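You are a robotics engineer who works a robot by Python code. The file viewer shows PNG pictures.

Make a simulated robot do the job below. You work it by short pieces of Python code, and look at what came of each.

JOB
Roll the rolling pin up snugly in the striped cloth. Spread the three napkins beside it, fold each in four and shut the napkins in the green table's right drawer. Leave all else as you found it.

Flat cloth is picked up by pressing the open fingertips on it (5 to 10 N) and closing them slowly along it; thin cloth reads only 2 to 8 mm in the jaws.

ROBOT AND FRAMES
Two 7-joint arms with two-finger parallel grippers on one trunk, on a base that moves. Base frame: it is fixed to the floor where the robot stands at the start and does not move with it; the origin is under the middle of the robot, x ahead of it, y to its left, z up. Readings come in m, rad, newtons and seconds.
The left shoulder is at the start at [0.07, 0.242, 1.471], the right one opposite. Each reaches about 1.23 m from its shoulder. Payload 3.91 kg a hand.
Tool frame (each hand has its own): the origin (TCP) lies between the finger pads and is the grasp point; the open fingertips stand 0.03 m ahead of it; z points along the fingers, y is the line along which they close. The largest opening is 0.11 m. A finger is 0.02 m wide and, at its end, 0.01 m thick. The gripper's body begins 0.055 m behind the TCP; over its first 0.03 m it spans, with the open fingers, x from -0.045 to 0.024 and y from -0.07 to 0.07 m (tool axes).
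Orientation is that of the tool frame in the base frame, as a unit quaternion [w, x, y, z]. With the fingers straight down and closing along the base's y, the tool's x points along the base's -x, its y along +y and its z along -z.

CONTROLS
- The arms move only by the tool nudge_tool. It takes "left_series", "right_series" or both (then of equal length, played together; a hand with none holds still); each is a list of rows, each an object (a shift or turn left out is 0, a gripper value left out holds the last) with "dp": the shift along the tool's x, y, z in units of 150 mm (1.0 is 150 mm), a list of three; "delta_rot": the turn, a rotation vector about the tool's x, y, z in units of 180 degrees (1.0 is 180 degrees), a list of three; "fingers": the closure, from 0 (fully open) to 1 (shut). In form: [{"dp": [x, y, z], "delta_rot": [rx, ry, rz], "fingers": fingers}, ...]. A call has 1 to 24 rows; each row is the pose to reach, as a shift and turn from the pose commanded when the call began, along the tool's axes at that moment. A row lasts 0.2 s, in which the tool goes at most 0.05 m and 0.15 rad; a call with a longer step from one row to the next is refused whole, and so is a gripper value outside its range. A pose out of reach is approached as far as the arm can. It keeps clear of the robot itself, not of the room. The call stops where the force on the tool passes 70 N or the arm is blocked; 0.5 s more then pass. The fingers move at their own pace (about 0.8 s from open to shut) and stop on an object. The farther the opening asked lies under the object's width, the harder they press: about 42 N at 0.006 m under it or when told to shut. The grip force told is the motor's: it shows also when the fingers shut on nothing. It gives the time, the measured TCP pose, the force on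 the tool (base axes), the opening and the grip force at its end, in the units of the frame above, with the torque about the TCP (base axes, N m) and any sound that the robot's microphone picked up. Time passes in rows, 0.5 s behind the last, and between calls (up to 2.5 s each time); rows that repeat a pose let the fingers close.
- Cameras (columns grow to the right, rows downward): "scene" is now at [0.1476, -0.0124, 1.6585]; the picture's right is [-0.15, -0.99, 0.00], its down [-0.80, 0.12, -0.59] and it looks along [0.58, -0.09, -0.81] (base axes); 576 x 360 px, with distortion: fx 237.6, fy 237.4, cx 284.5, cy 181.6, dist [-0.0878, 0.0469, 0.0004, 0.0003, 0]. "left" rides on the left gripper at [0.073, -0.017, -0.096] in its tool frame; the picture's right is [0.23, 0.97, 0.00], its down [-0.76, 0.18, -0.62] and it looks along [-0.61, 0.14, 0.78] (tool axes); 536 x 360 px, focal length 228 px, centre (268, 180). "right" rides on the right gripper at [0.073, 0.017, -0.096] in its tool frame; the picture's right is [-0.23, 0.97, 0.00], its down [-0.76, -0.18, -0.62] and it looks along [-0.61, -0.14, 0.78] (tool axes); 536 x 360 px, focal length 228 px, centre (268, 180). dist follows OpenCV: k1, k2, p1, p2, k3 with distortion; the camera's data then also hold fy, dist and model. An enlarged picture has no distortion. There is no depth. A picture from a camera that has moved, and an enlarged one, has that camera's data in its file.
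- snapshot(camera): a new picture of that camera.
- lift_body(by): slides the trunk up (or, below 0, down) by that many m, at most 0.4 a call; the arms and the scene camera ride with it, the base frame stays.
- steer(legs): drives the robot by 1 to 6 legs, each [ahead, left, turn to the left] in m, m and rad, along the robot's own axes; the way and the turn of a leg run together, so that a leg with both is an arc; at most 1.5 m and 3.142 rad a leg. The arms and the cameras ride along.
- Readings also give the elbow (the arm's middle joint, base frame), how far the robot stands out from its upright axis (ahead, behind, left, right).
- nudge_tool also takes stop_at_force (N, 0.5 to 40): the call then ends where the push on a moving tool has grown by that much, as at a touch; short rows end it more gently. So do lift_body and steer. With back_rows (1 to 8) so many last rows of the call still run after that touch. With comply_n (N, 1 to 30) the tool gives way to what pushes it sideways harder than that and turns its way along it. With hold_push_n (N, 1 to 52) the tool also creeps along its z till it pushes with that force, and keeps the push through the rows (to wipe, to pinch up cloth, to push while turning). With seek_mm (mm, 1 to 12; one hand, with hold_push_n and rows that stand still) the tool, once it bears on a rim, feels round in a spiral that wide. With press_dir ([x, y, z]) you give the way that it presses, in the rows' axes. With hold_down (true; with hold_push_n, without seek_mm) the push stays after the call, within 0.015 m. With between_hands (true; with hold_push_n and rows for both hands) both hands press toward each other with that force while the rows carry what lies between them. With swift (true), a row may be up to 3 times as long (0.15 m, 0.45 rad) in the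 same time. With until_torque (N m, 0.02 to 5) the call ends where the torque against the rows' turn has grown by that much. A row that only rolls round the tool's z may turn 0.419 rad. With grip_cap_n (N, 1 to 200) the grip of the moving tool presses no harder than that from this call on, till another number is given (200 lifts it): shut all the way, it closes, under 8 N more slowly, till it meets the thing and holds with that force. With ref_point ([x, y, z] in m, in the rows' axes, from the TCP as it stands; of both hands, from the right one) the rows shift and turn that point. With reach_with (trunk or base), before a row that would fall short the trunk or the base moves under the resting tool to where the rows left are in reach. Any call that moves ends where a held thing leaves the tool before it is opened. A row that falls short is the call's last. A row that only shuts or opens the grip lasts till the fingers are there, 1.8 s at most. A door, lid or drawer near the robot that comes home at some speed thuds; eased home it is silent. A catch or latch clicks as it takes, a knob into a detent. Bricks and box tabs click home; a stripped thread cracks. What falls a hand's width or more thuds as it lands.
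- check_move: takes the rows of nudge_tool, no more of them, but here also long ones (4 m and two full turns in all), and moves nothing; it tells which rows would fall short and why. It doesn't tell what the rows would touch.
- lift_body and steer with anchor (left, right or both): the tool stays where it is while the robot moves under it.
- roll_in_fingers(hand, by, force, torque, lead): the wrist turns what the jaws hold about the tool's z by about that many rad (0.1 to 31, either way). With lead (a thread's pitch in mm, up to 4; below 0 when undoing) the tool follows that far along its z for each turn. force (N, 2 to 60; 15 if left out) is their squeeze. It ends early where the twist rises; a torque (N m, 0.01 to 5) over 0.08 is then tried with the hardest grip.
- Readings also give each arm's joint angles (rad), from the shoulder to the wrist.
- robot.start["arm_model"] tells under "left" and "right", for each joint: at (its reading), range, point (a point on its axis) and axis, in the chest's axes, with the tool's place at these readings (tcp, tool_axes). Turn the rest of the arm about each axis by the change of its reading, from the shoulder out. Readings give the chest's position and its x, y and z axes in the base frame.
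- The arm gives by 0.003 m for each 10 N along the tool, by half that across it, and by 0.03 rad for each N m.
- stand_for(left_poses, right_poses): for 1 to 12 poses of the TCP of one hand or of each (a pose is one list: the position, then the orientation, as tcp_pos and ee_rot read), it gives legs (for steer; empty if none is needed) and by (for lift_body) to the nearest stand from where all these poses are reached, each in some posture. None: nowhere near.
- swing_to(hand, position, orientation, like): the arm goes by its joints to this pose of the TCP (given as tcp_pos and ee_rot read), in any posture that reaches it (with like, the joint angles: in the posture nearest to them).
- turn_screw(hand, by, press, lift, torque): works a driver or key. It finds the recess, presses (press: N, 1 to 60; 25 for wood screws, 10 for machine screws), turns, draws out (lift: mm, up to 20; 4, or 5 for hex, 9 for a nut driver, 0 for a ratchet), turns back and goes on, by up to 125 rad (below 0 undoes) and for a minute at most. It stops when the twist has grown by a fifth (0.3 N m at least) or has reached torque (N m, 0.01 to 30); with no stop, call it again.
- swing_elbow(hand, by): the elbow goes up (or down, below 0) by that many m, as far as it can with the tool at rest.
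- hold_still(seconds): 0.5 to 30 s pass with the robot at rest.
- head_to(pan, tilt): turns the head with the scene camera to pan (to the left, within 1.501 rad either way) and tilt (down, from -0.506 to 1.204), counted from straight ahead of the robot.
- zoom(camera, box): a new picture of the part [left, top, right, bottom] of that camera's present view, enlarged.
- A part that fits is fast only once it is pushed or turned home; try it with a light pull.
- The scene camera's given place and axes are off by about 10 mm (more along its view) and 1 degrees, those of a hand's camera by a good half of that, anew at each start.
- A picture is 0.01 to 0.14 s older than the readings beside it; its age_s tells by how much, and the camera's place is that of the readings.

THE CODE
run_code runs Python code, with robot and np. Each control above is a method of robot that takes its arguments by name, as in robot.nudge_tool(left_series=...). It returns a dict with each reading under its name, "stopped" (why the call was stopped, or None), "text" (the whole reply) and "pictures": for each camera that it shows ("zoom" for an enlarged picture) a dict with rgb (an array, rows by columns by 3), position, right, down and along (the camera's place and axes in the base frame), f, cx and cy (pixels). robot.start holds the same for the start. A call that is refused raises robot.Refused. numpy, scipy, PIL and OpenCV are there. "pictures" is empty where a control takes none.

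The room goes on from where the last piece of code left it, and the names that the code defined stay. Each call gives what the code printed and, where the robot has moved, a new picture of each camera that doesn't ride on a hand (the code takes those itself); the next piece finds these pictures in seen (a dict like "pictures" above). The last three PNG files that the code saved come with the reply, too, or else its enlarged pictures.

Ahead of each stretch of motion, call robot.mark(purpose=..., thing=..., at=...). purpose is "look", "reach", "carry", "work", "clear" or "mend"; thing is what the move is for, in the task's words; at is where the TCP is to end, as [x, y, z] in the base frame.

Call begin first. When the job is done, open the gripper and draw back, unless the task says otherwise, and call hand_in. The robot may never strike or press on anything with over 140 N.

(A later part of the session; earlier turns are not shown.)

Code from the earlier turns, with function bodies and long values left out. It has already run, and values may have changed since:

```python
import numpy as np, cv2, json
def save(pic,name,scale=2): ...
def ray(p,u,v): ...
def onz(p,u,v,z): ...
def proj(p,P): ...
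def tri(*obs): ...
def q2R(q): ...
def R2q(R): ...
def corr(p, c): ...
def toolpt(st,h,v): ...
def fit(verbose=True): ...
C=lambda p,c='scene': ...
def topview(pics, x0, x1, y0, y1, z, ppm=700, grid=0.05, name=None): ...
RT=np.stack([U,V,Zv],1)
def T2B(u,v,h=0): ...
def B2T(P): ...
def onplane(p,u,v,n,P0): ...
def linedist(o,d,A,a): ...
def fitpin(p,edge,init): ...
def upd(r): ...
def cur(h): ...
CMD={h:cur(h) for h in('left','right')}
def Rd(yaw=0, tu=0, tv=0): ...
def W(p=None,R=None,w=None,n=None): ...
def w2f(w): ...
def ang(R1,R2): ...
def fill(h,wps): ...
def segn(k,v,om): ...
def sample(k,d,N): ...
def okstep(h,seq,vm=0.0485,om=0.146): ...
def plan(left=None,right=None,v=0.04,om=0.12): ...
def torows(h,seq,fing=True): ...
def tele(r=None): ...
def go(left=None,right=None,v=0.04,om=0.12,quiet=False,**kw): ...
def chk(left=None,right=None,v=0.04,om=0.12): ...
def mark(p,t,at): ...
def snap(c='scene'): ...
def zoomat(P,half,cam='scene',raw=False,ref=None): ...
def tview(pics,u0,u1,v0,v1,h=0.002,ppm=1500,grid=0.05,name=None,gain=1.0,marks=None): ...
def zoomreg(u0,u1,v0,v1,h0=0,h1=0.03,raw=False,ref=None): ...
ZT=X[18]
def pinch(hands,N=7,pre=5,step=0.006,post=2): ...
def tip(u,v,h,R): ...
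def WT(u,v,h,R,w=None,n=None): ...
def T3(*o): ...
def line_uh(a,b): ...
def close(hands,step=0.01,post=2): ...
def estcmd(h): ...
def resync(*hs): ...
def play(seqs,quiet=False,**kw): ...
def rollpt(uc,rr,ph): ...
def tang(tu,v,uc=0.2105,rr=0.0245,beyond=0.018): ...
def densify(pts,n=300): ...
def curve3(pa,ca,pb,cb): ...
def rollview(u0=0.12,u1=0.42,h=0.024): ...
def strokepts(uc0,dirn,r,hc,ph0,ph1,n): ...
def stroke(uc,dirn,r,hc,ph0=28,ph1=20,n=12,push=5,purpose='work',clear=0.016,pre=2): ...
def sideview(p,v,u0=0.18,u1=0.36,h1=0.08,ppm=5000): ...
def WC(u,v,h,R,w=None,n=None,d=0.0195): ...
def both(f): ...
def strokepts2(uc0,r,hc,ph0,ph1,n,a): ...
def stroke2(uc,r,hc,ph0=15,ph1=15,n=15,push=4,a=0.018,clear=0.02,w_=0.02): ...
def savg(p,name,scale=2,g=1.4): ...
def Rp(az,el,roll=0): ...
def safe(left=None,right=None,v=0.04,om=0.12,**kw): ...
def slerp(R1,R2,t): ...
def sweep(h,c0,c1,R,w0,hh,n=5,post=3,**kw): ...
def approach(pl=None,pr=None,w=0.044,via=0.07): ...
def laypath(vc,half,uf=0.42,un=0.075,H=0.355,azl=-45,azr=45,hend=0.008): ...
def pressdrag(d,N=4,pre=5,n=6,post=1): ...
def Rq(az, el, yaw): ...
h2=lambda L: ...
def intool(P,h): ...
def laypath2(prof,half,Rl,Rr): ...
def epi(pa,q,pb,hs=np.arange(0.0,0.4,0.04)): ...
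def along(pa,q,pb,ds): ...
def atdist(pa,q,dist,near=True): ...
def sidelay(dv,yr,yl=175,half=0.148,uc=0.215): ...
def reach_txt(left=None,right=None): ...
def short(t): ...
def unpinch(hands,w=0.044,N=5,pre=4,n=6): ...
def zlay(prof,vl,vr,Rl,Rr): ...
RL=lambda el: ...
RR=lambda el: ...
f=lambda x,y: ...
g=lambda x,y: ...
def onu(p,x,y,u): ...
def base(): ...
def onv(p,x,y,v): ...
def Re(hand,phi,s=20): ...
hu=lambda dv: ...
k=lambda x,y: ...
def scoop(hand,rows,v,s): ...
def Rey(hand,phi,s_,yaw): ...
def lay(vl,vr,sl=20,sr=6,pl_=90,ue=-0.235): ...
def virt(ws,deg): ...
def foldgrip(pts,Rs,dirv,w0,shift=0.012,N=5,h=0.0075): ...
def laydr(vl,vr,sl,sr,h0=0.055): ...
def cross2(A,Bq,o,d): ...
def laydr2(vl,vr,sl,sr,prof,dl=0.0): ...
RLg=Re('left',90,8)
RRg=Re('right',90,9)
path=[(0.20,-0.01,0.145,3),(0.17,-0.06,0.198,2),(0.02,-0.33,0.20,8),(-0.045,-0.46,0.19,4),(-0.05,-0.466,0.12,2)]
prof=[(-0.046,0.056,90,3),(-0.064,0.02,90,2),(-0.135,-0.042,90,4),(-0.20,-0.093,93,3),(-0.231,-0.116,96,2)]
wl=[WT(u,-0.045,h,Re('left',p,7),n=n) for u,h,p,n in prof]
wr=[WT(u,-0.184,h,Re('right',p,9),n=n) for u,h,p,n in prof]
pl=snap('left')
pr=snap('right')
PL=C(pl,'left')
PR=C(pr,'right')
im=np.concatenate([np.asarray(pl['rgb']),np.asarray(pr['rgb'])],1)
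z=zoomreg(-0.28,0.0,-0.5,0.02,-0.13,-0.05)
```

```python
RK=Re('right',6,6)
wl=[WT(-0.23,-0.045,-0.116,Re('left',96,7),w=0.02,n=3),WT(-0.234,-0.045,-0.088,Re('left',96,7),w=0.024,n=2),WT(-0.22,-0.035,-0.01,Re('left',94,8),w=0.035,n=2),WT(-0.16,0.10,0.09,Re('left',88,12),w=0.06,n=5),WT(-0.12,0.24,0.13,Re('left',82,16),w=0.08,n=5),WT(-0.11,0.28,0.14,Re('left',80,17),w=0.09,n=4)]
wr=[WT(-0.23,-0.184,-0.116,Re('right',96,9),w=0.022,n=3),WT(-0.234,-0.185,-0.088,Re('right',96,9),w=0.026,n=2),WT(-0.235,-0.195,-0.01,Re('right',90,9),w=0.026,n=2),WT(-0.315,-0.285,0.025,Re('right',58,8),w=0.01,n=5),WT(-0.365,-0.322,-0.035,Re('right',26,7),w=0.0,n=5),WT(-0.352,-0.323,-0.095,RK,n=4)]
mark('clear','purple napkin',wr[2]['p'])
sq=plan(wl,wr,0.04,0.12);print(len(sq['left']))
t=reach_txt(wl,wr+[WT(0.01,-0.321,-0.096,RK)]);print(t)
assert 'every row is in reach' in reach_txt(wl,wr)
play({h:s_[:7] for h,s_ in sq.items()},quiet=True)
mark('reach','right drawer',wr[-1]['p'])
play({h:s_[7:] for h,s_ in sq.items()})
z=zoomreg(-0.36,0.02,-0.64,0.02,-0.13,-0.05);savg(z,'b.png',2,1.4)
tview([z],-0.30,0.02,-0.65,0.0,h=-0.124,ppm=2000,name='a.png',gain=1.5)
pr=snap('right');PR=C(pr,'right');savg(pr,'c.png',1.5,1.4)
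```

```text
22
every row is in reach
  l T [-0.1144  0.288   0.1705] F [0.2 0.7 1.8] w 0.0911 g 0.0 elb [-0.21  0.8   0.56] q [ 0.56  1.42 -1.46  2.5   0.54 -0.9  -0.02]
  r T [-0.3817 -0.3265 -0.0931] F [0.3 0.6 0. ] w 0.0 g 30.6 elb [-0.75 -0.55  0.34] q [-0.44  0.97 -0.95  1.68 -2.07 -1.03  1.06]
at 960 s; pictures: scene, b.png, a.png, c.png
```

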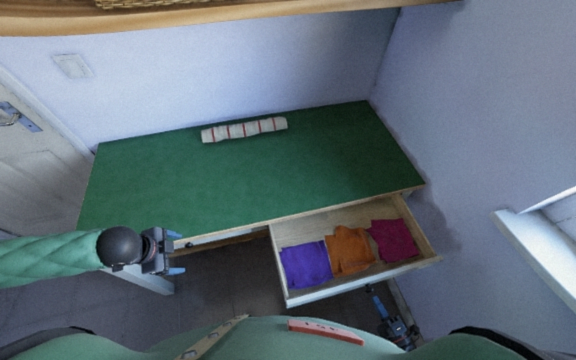

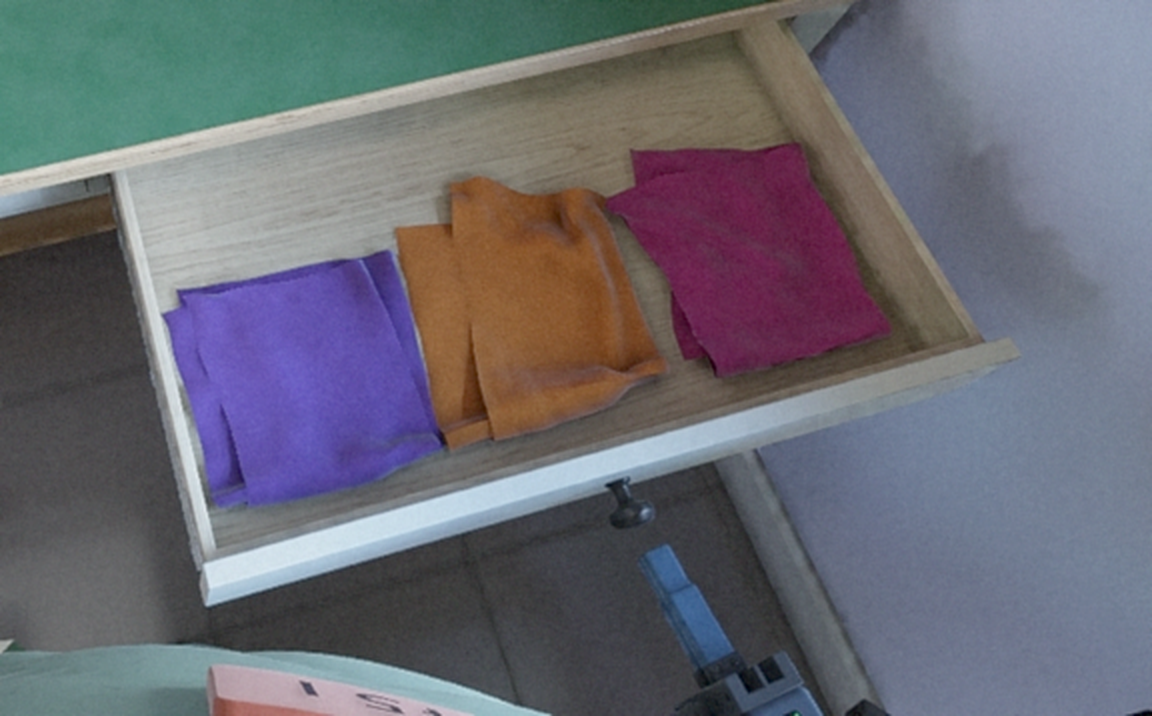

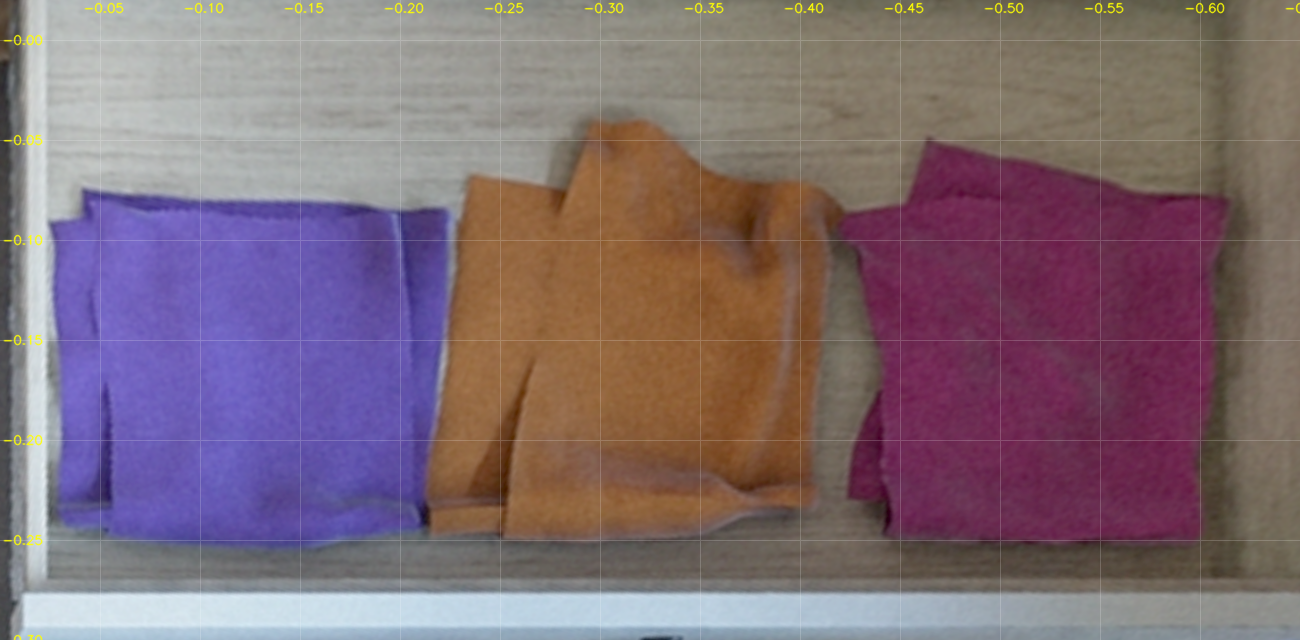

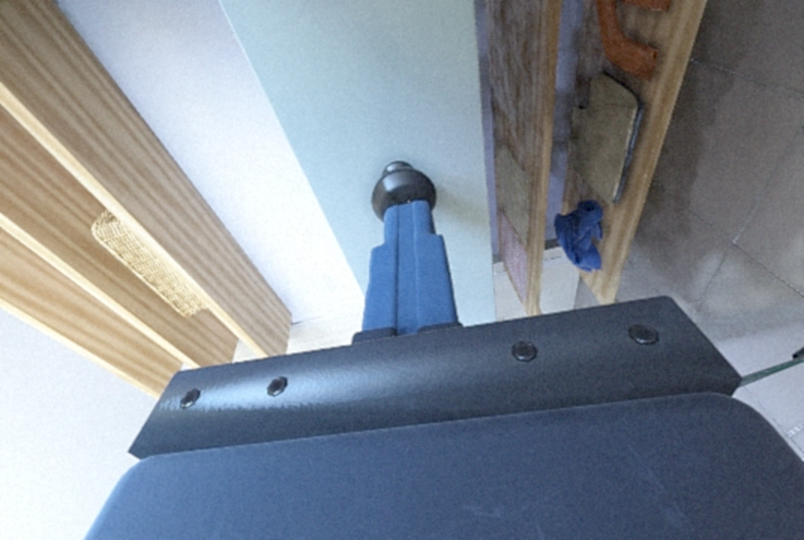

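```python
z=zoomreg(-0.13,-0.02,-0.43,-0.22,-0.13,-0.10);savg(z,'a.png',2,1.4)
z2=zoomreg(-0.27,-0.02,-0.63,-0.40,-0.13,-0.10);savg(z2,'b.png',2,1.8)
z3=zoomreg(0.44,0.57,-0.25,0.25,0,0.08);savg(z3,'c.png',2,1.3)
```

```text
at 960 s; pictures: a.png, b.png, c.png
```

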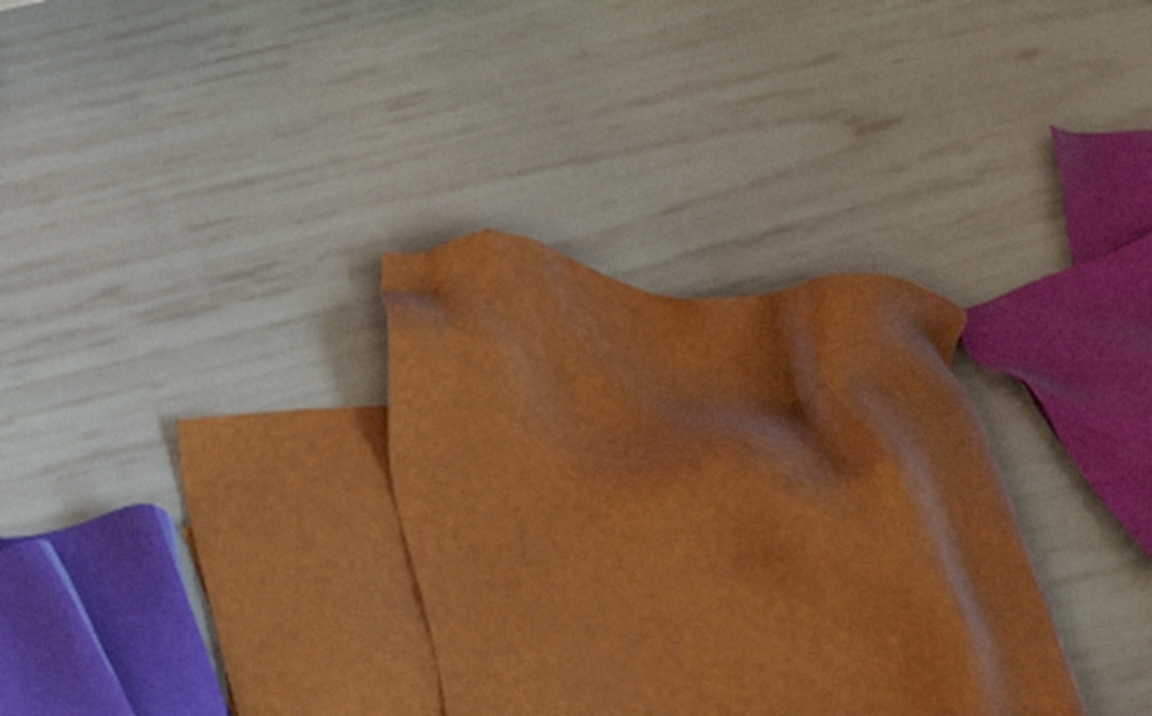

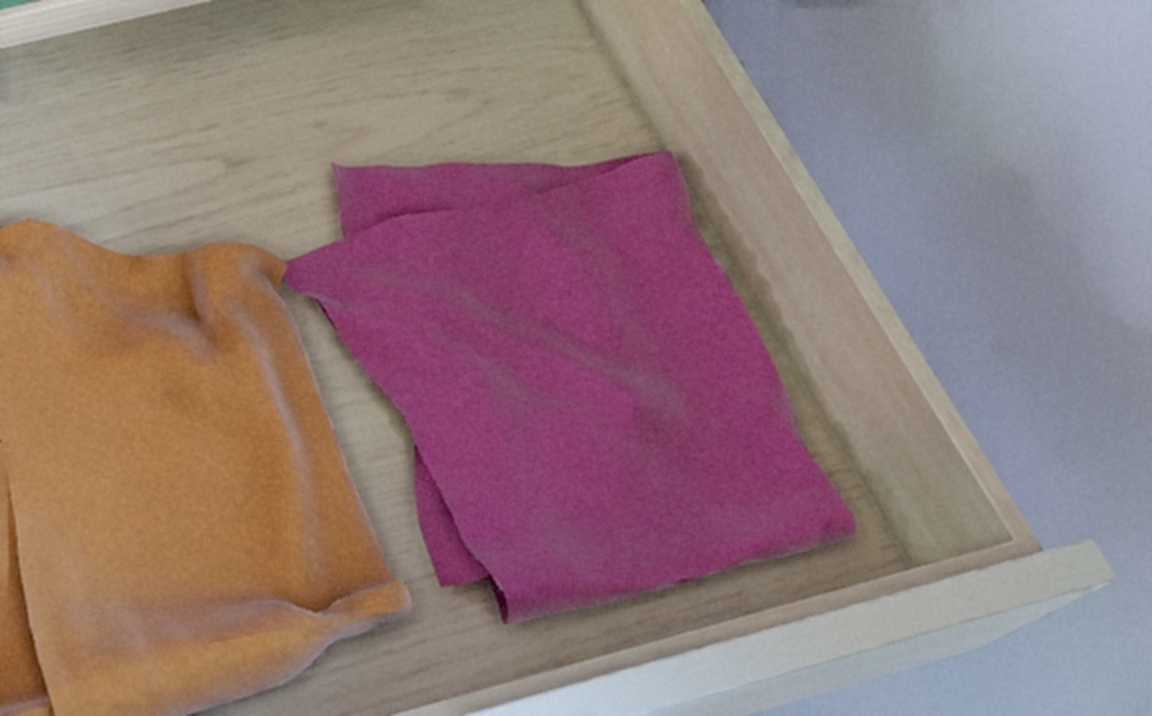

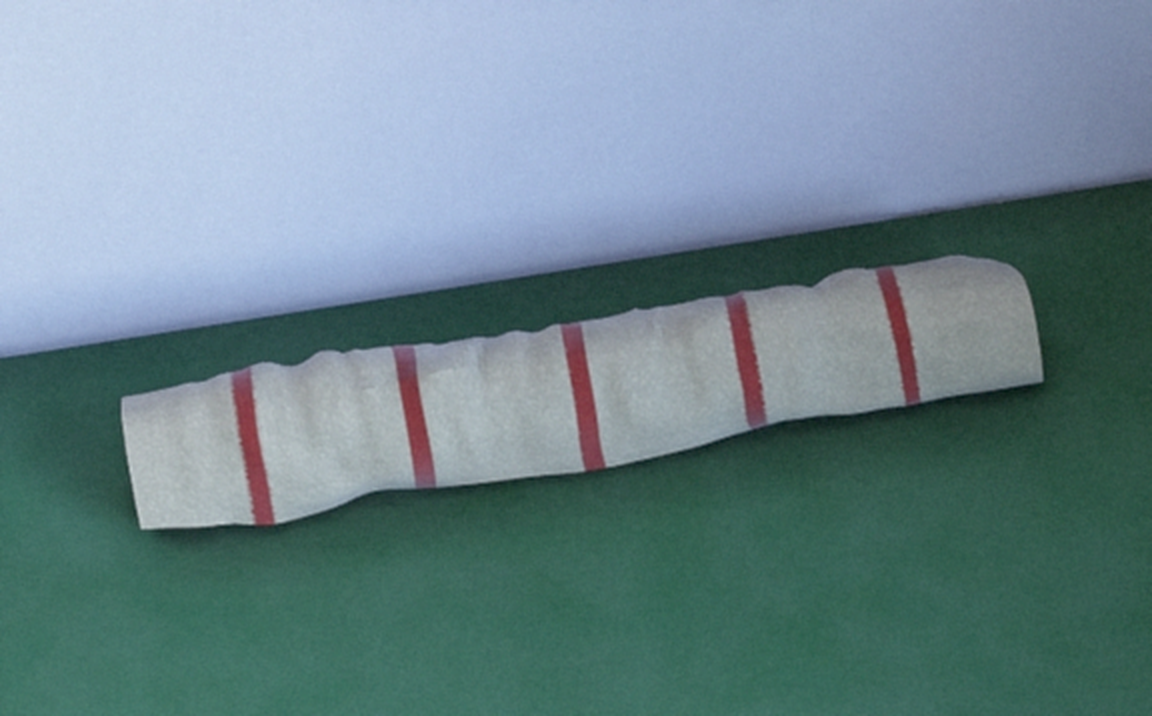

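```python
p=snap(); savg(p,'s.png',2)
z=zoomreg(-0.32,0.05,-0.64,0.0,-0.131,-0.08,raw=True); savg(z,'z1.png',2)
z=zoomreg(-0.3,0.03,-0.45,-0.19,-0.131,-0.1,raw=True); savg(z,'z2.png',2)
```

```text
at 960 s; pictures: s.png, z1.png, z2.png
```

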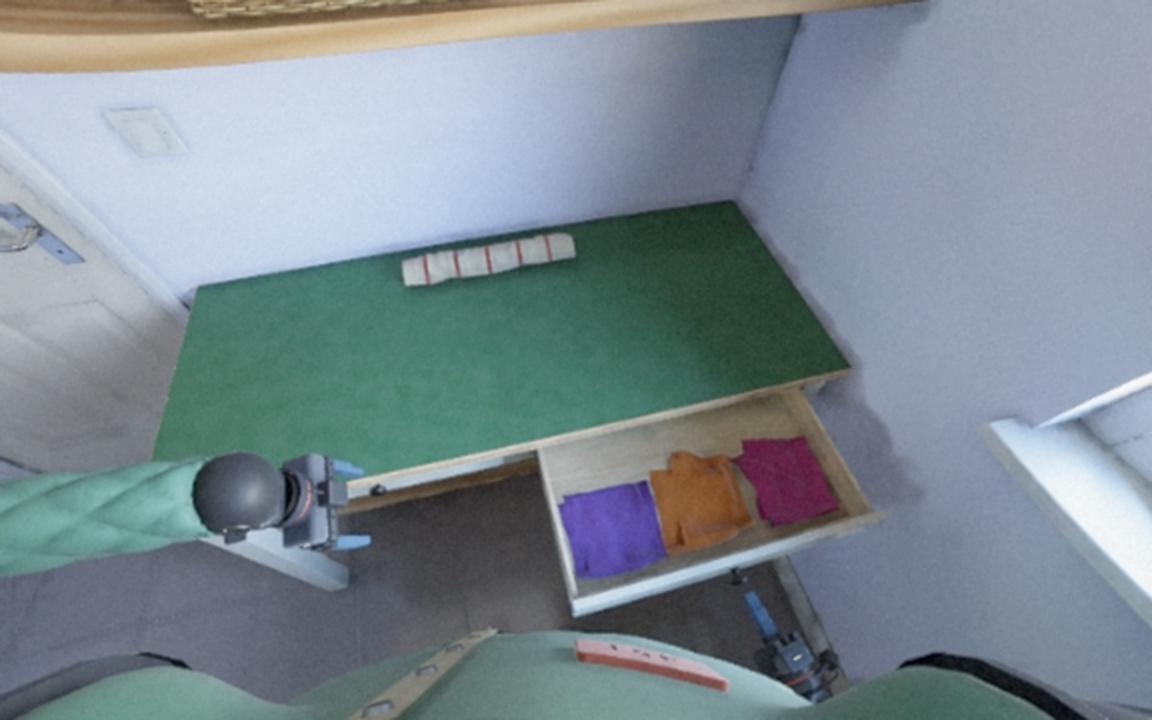

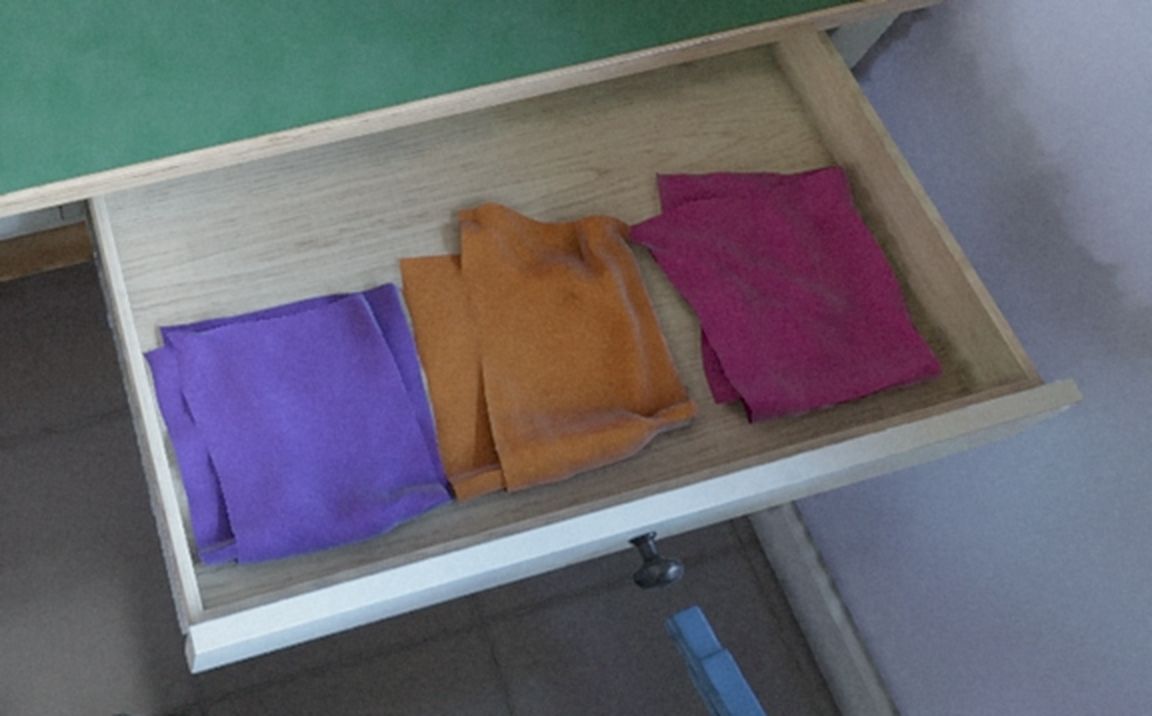

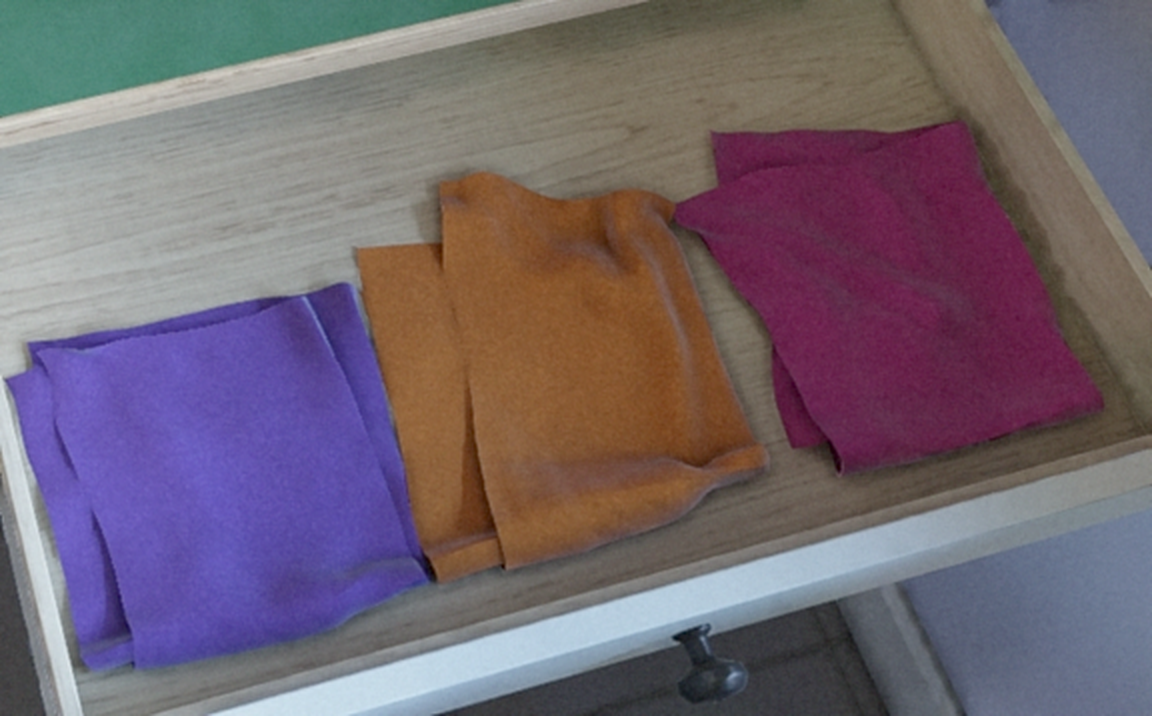

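```python
zc=C(z)
print(np.asarray(z['rgb']).shape)
pl=snap('left'); savg(pl,'l.png',2)
pr=snap('right'); savg(pr,'r.png',2)
```

```text
(358, 576, 3)
at 960 s; pictures: l.png, r.png
```

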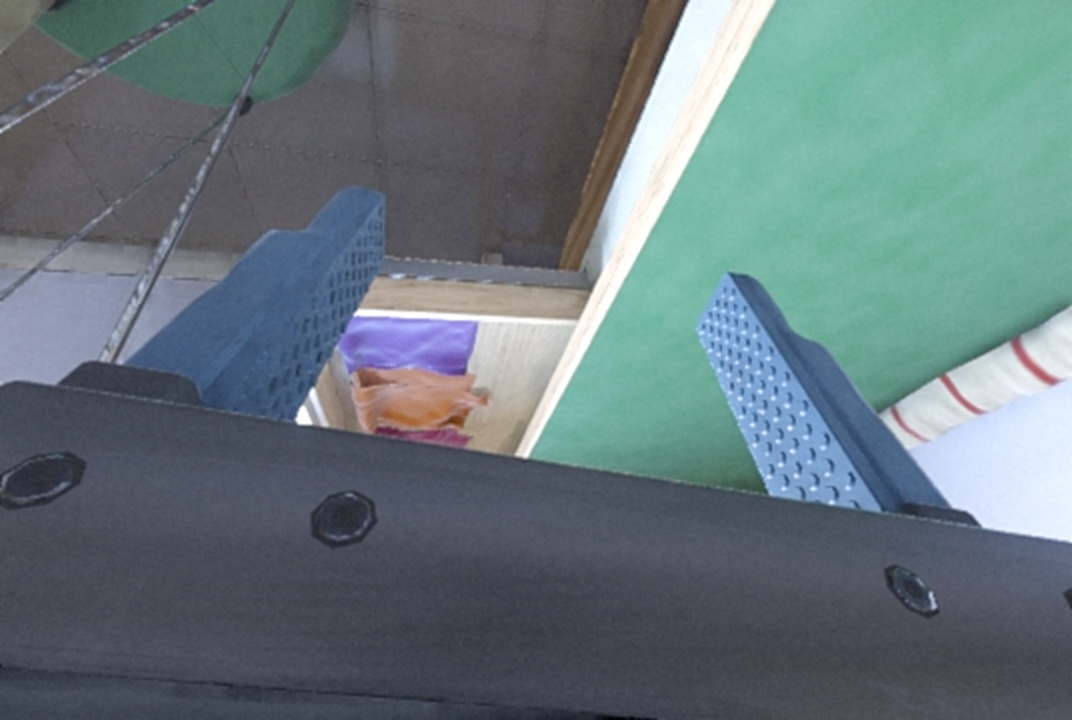

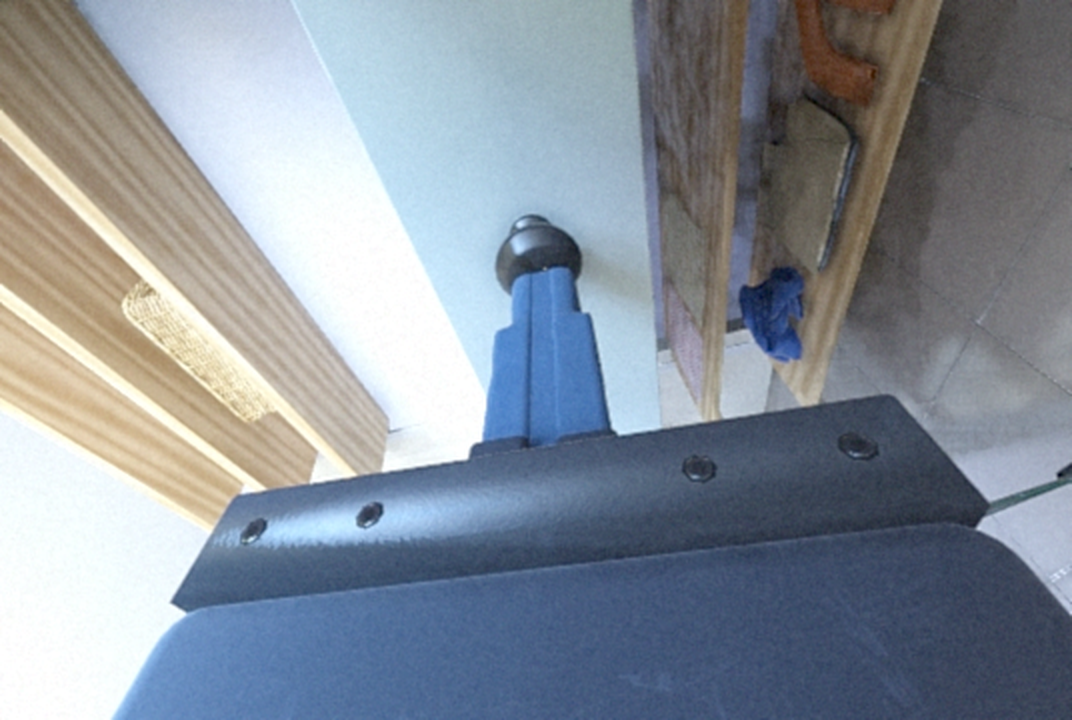

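```python
zl=robot.zoom(camera='left',box=[160,145,280,230])['pictures']['zoom']; savg(zl,'zl.png',2,1.0)
zr=robot.zoom(camera='right',box=[290,60,440,220])['pictures']['zoom']; savg(zr,'zr.png',2,1.4)
z1=zoomreg(-0.30,0.0,-0.64,-0.19,-0.131,-0.1)
_=tview([z1],-0.31,0.0,-0.64,-0.17,h=-0.127,ppm=2200,name='tv.png',gain=1.5)
```

```text
at 960 s; pictures: zl.png, zr.png, tv.png
```

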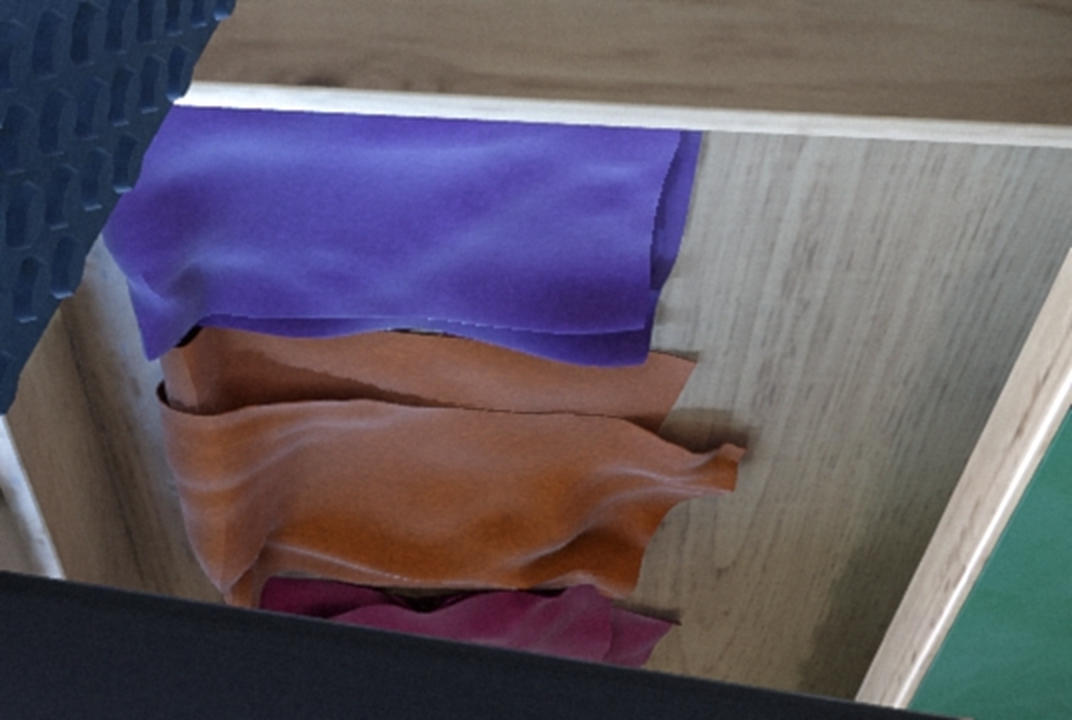

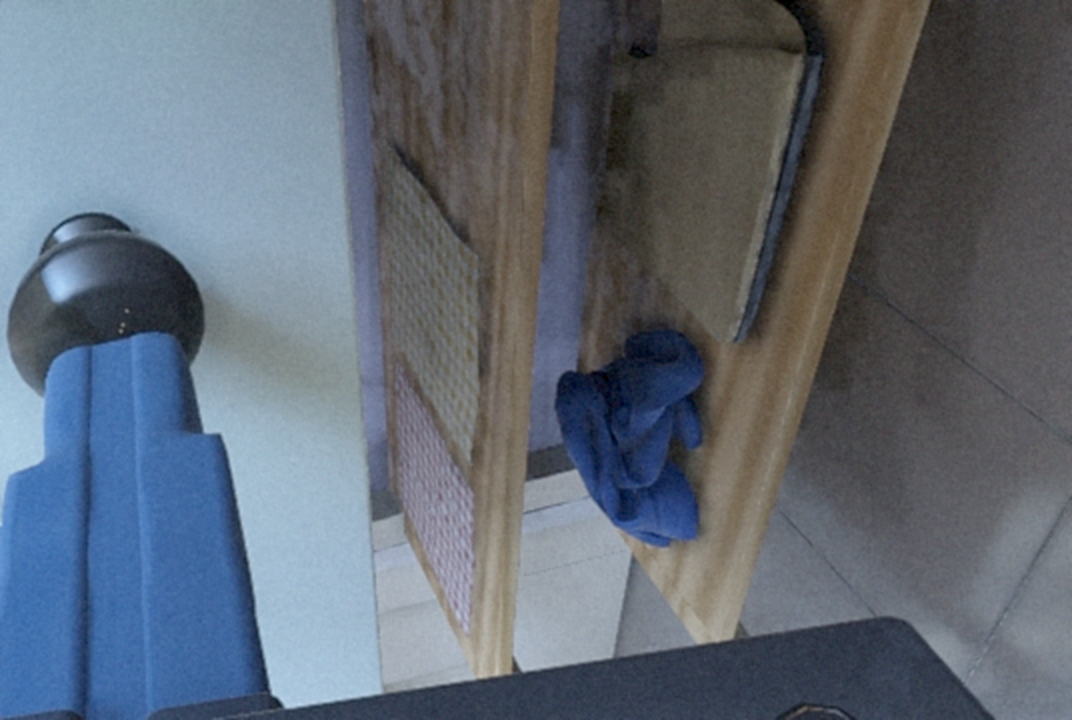

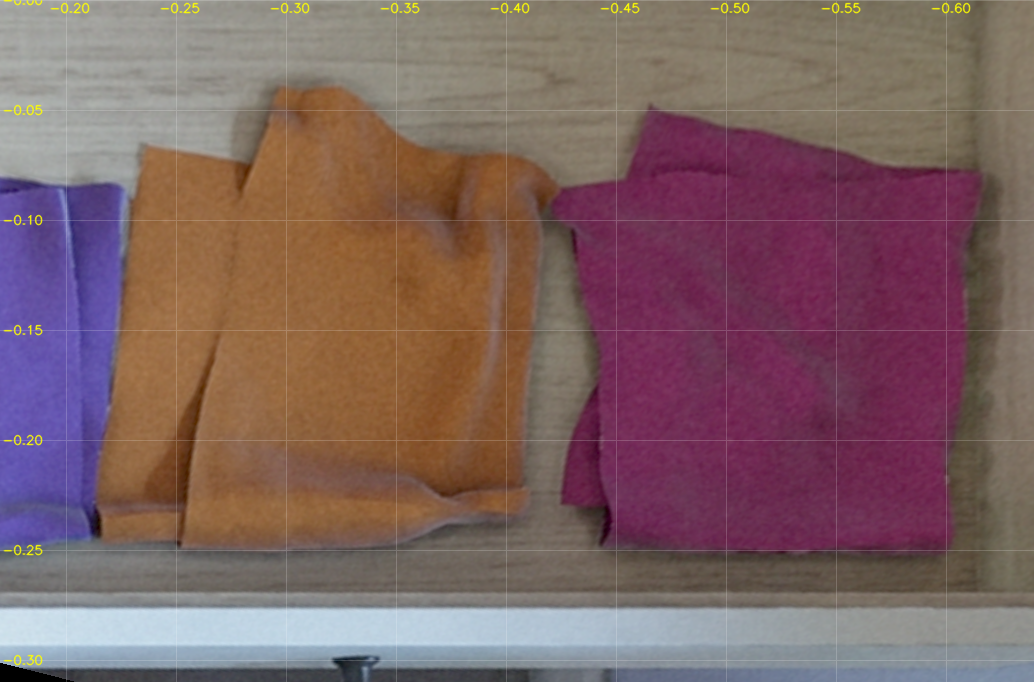

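```python
try:
    print('orange top corner',T3((zc,441/2,182/2),(C(zl),738/2,450/2)))
    print('orange inner corner',T3((zc,357/2,247/2),(C(zl),697/2,362/2)))
    print('magenta lower corner',T3((zc,712/2,131/2),(C(zl),681/2,623/2)))
    print('magenta top corner',T3((zc,675/2,210/2),(C(zl),590/2,586/2)))
except Exception as e: print('err',e)
tele()
RM=Re('right',55,10)
path=[WT(-0.385,-0.32,-0.02,Re('right',18,7)),WT(-0.31,-0.318,0.035,Re('right',36,8)),WT(-0.17,-0.314,0.0,Re('right',52,10)),WT(-0.052,-0.31,-0.095,RM)]
chk(right=path)
seq=plan(None,path,0.04,0.12)['right']
# clearance of finger/body model from drawer front (u -0.30..-0.28, h<-0.033) and table top (u>-0.003,h -0.045..0)
pts=[[x,y,zz] for x in(-0.045,0.024) for y in np.linspace(-0.07,0.07,8) for zz in(-0.055,-0.085,-0.11)]+[[x,y,zz] for x in(-0.01,0.01) for y in(-0.012,0.012) for zz in np.linspace(-0.05,0.03,5)]
pts=np.array(pts)
def dbox(P,lo,hi): return np.linalg.norm(np.maximum(0,np.maximum(np.array(lo)-P,P-np.array(hi))),axis=1).min()
for p_,R_,f_ in seq:
    P=np.array([B2T(p_+R_@q) for q in pts])
    print(np.round(B2T(p_+0.03*R_[:,2]),3),round(dbox(P,[-0.302,-0.66,-0.16],[-0.278,0,-0.03]),3),round(dbox(P,[-0.003,-0.8,-0.045],[0.5,0.5,0]),3),round(P[:,2].min(),3))
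```

```text
orange top corner (array([-0.0175, -0.3178, -0.1827]), [0.0026, 0.0026])
orange inner corner (array([-0.0432, -0.2543, -0.1863]), [0.0029, 0.0029])
magenta lower corner (array([-0.0223, -0.4987, -0.1867]), [0.0052, 0.0052])
magenta top corner (array([-0.069 , -0.4506, -0.1829]), [0.0029, 0.0029])
  l T [-0.1144  0.288   0.1705] F [0.2 0.7 1.8] w 0.0911 g 0.0 elb [-0.21  0.8   0.56] q [ 0.56  1.42 -1.46  2.5   0.54 -0.9  -0.02]
  r T [-0.3817 -0.3265 -0.0931] F [0.3 0.6 0. ] w 0.0 g 30.6 elb [-0.75 -0.55  0.34] q [-0.44  0.97 -0.95  1.68 -2.07 -1.03  1.06]
13 rows; every row is in reach
[-0.371 -0.322 -0.069] 0.066 0.365 -0.124
[-0.382 -0.32  -0.041] 0.076 0.375 -0.088
[-0.384 -0.32  -0.014] 0.082 0.376 -0.052
[-0.361 -0.319  0.015] 0.071 0.352 -0.011
[-0.321 -0.318  0.034] 0.059 0.313 0.021
[-0.282 -0.317  0.032] 0.052 0.273 0.022
[-0.239 -0.316  0.022] 0.053 0.228 0.013
[-0.195 -0.315  0.009] 0.053 0.183 0.0
[-0.158 -0.314 -0.005] 0.048 0.144 -0.014
[-0.124 -0.313 -0.024] 0.056 0.111 -0.033
[-0.095 -0.312 -0.048] 0.067 0.082 -0.056
[-0.071 -0.311 -0.072] 0.074 0.062 -0.081
[-0.052 -0.31  -0.095] 0.086 0.039 -0.103
at 960 s; pictures: scene
```

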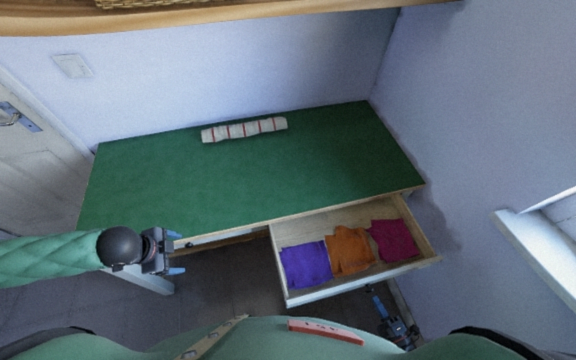

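```python
cl=C(zl,'left')
print('orange top corner',T3((zc,441/2,182/2),(cl,738/2,450/2)))
print('orange inner corner',T3((zc,357/2,247/2),(cl,697/2,362/2)))
print('magenta lower corner',T3((zc,712/2,131/2),(cl,681/2,623/2)))
print('magenta top corner',T3((zc,675/2,210/2),(cl,590/2,586/2)))
```

```text
orange top corner (array([-0.0414, -0.2994, -0.1322]), [0.0026, 0.0026])
orange inner corner (array([-0.0648, -0.2393, -0.1361]), [0.0016, 0.0016])
magenta lower corner (array([-0.0477, -0.4699, -0.1341]), [0.0011, 0.0011])
magenta top corner (array([-0.0908, -0.4248, -0.1316]), [0.0025, 0.0025])
at 960 s; pictures: none, as the robot has not moved
```

```python
path=[WT(-0.375,-0.32,-0.02,Re('right',18,7)),WT(-0.31,-0.318,0.03,Re('right',36,8)),WT(-0.17,-0.314,0.0,Re('right',52,10)),WT(-0.046,-0.311,-0.098,RM)]
mark('mend','orange napkin',tip(-0.046,-0.311,-0.098,RM))
r=safe(right=path)
pr=snap('right'); savg(pr,'r.png',2)
z=zoomreg(-0.3,0.03,-0.55,-0.19,-0.131,-0.1,raw=True); savg(z,'z2.png',2)
_=tview([C(pr,'right')],-0.2,0.05,-0.45,-0.17,h=-0.128,ppm=2800,name='tv.png',gain=1.4)
```

```text
l T [-0.1144  0.2881  0.1703] F [0.1 0.7 2. ] w 0.0911 g 0.0 elb [-0.21  0.8   0.56] q [ 0.56  1.43 -1.46  2.51  0.53 -0.9  -0.01]
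  r T [-0.0629 -0.317  -0.0727] F [0.1 0.1 0.1] w 0.0 g 30.6 elb [-0.55 -0.59  0.31] q [ 0.16  0.92 -1.    1.83  0.31 -0.57 -0.78]
at 963 s; pictures: scene, r.png, z2.png, tv.png
```

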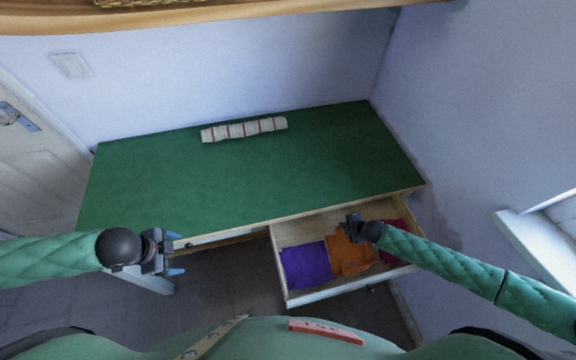

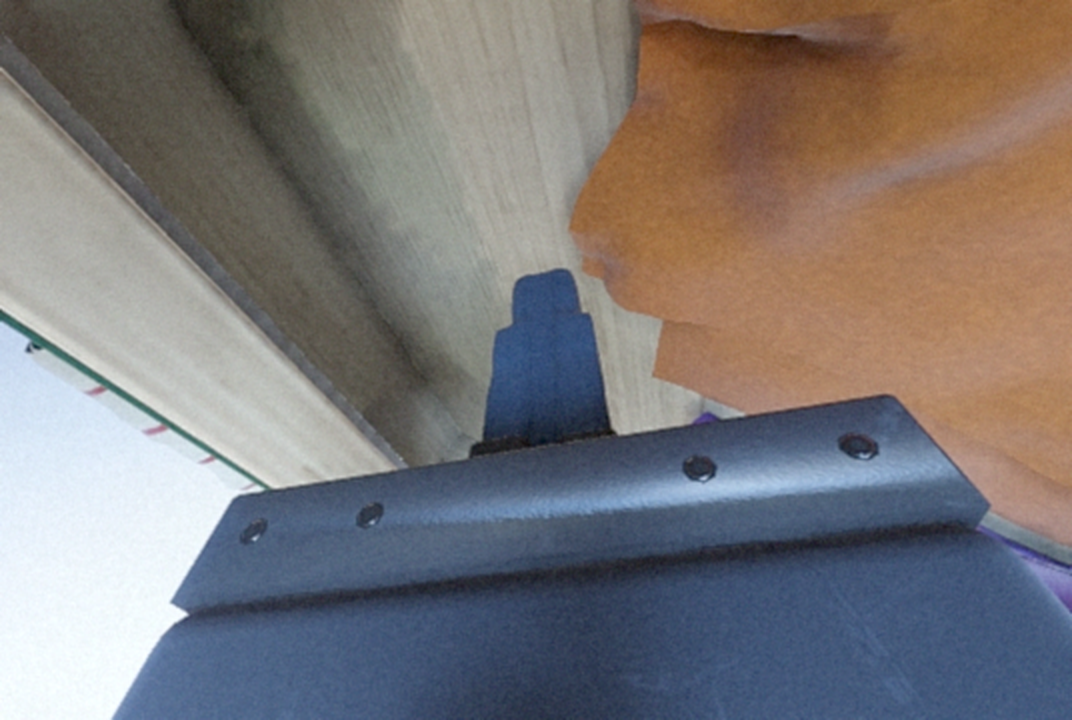

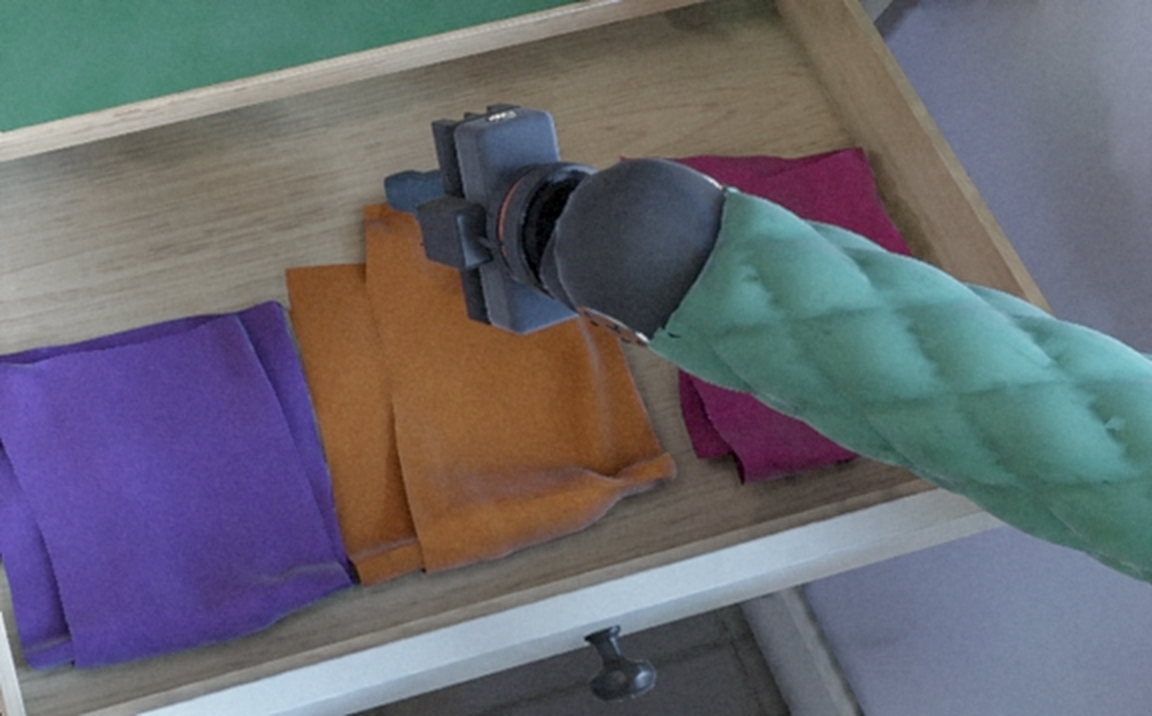

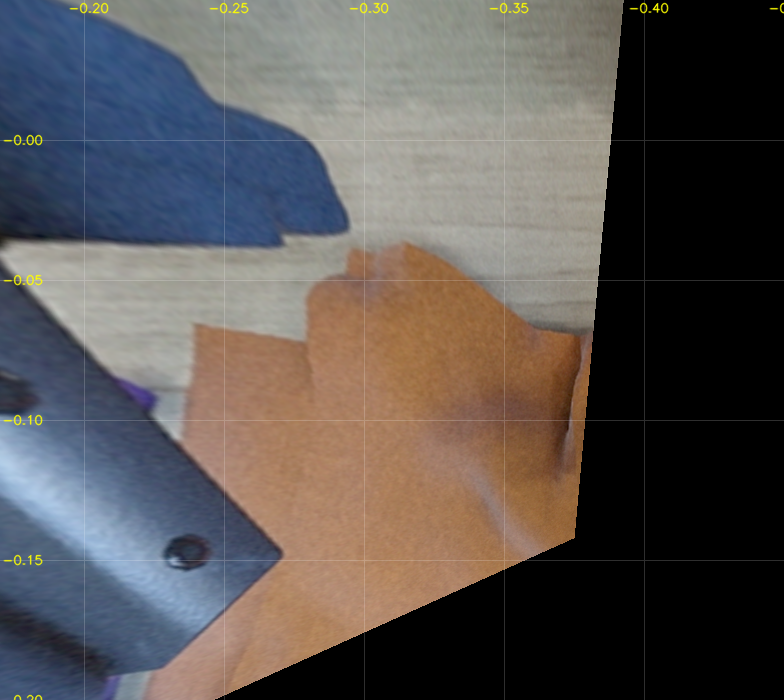

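```python
RM2=Re('right',55,4)
mark('mend','orange napkin',tip(-0.052,-0.266,-0.125,RM2))
r=go(right=[WT(-0.047,-0.309,-0.112,RM2,n=2),WT(-0.047,-0.309,-0.132,RM2,n=6)],stop_at_force=2.5)
p_,R_=CMD['right']; print('tip',np.round(B2T(p_+0.03*R_[:,2]),4))
if r['stopped']:
    d=RT@np.array([-0.005,0.042,0.])
    seq=[(p_,R_,1.0)]+[(p_+d*t,R_,1.0) for t in np.linspace(0,1,8)[1:]]
    r=play({'right':seq},hold_push_n=3.5,press_dir=[float(x) for x in R_.T@np.array([0,0,-1.])])
pr=snap('right'); savg(pr,'r.png',2)
z=zoomreg(-0.3,0.03,-0.55,-0.19,-0.131,-0.1,raw=True); savg(z,'z2.png',2)
zl=robot.zoom(camera='left',box=[160,145,280,230])['pictures']['zoom']; savg(zl,'zl.png',2,1.0)
```

```text
l T [-0.1137  0.2881  0.1701] F [0.6 0.8 2.1] w 0.0911 g 0.1 elb [-0.21  0.8   0.56] q [ 0.56  1.43 -1.46  2.51  0.54 -0.9  -0.01]
  r T [-0.0638 -0.3109 -0.1018] F [0.2 0.5 1.4] w 0.0 g 31.4 elb [-0.56 -0.56  0.27] q [ 0.11  0.84 -0.95  1.79  0.15 -0.66 -0.72]
  STOPPED: stopped in row 7 (right hand): the force on the tool changed by as much as was asked; the commanded pose now lies on the row's line, as far along as the tool got
tip [-0.0465 -0.3087 -0.1266]
  l T [-0.1139  0.2885  0.1701] F [0.3 0.9 2. ] w 0.0911 g 0.1 elb [-0.21  0.8   0.56] q [ 0.56  1.42 -1.46  2.51  0.54 -0.9  -0.01]
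  r T [-0.0682 -0.2689 -0.102 ] F [ 0.8 -0.9  5.2] w 0.0 g 31.2 elb [-0.56 -0.54  0.25] q [ 0.09  0.79 -0.95  1.82  0.09 -0.71 -0.7 ]
at 967 s; pictures: scene, r.png, z2.png, zl.png
```

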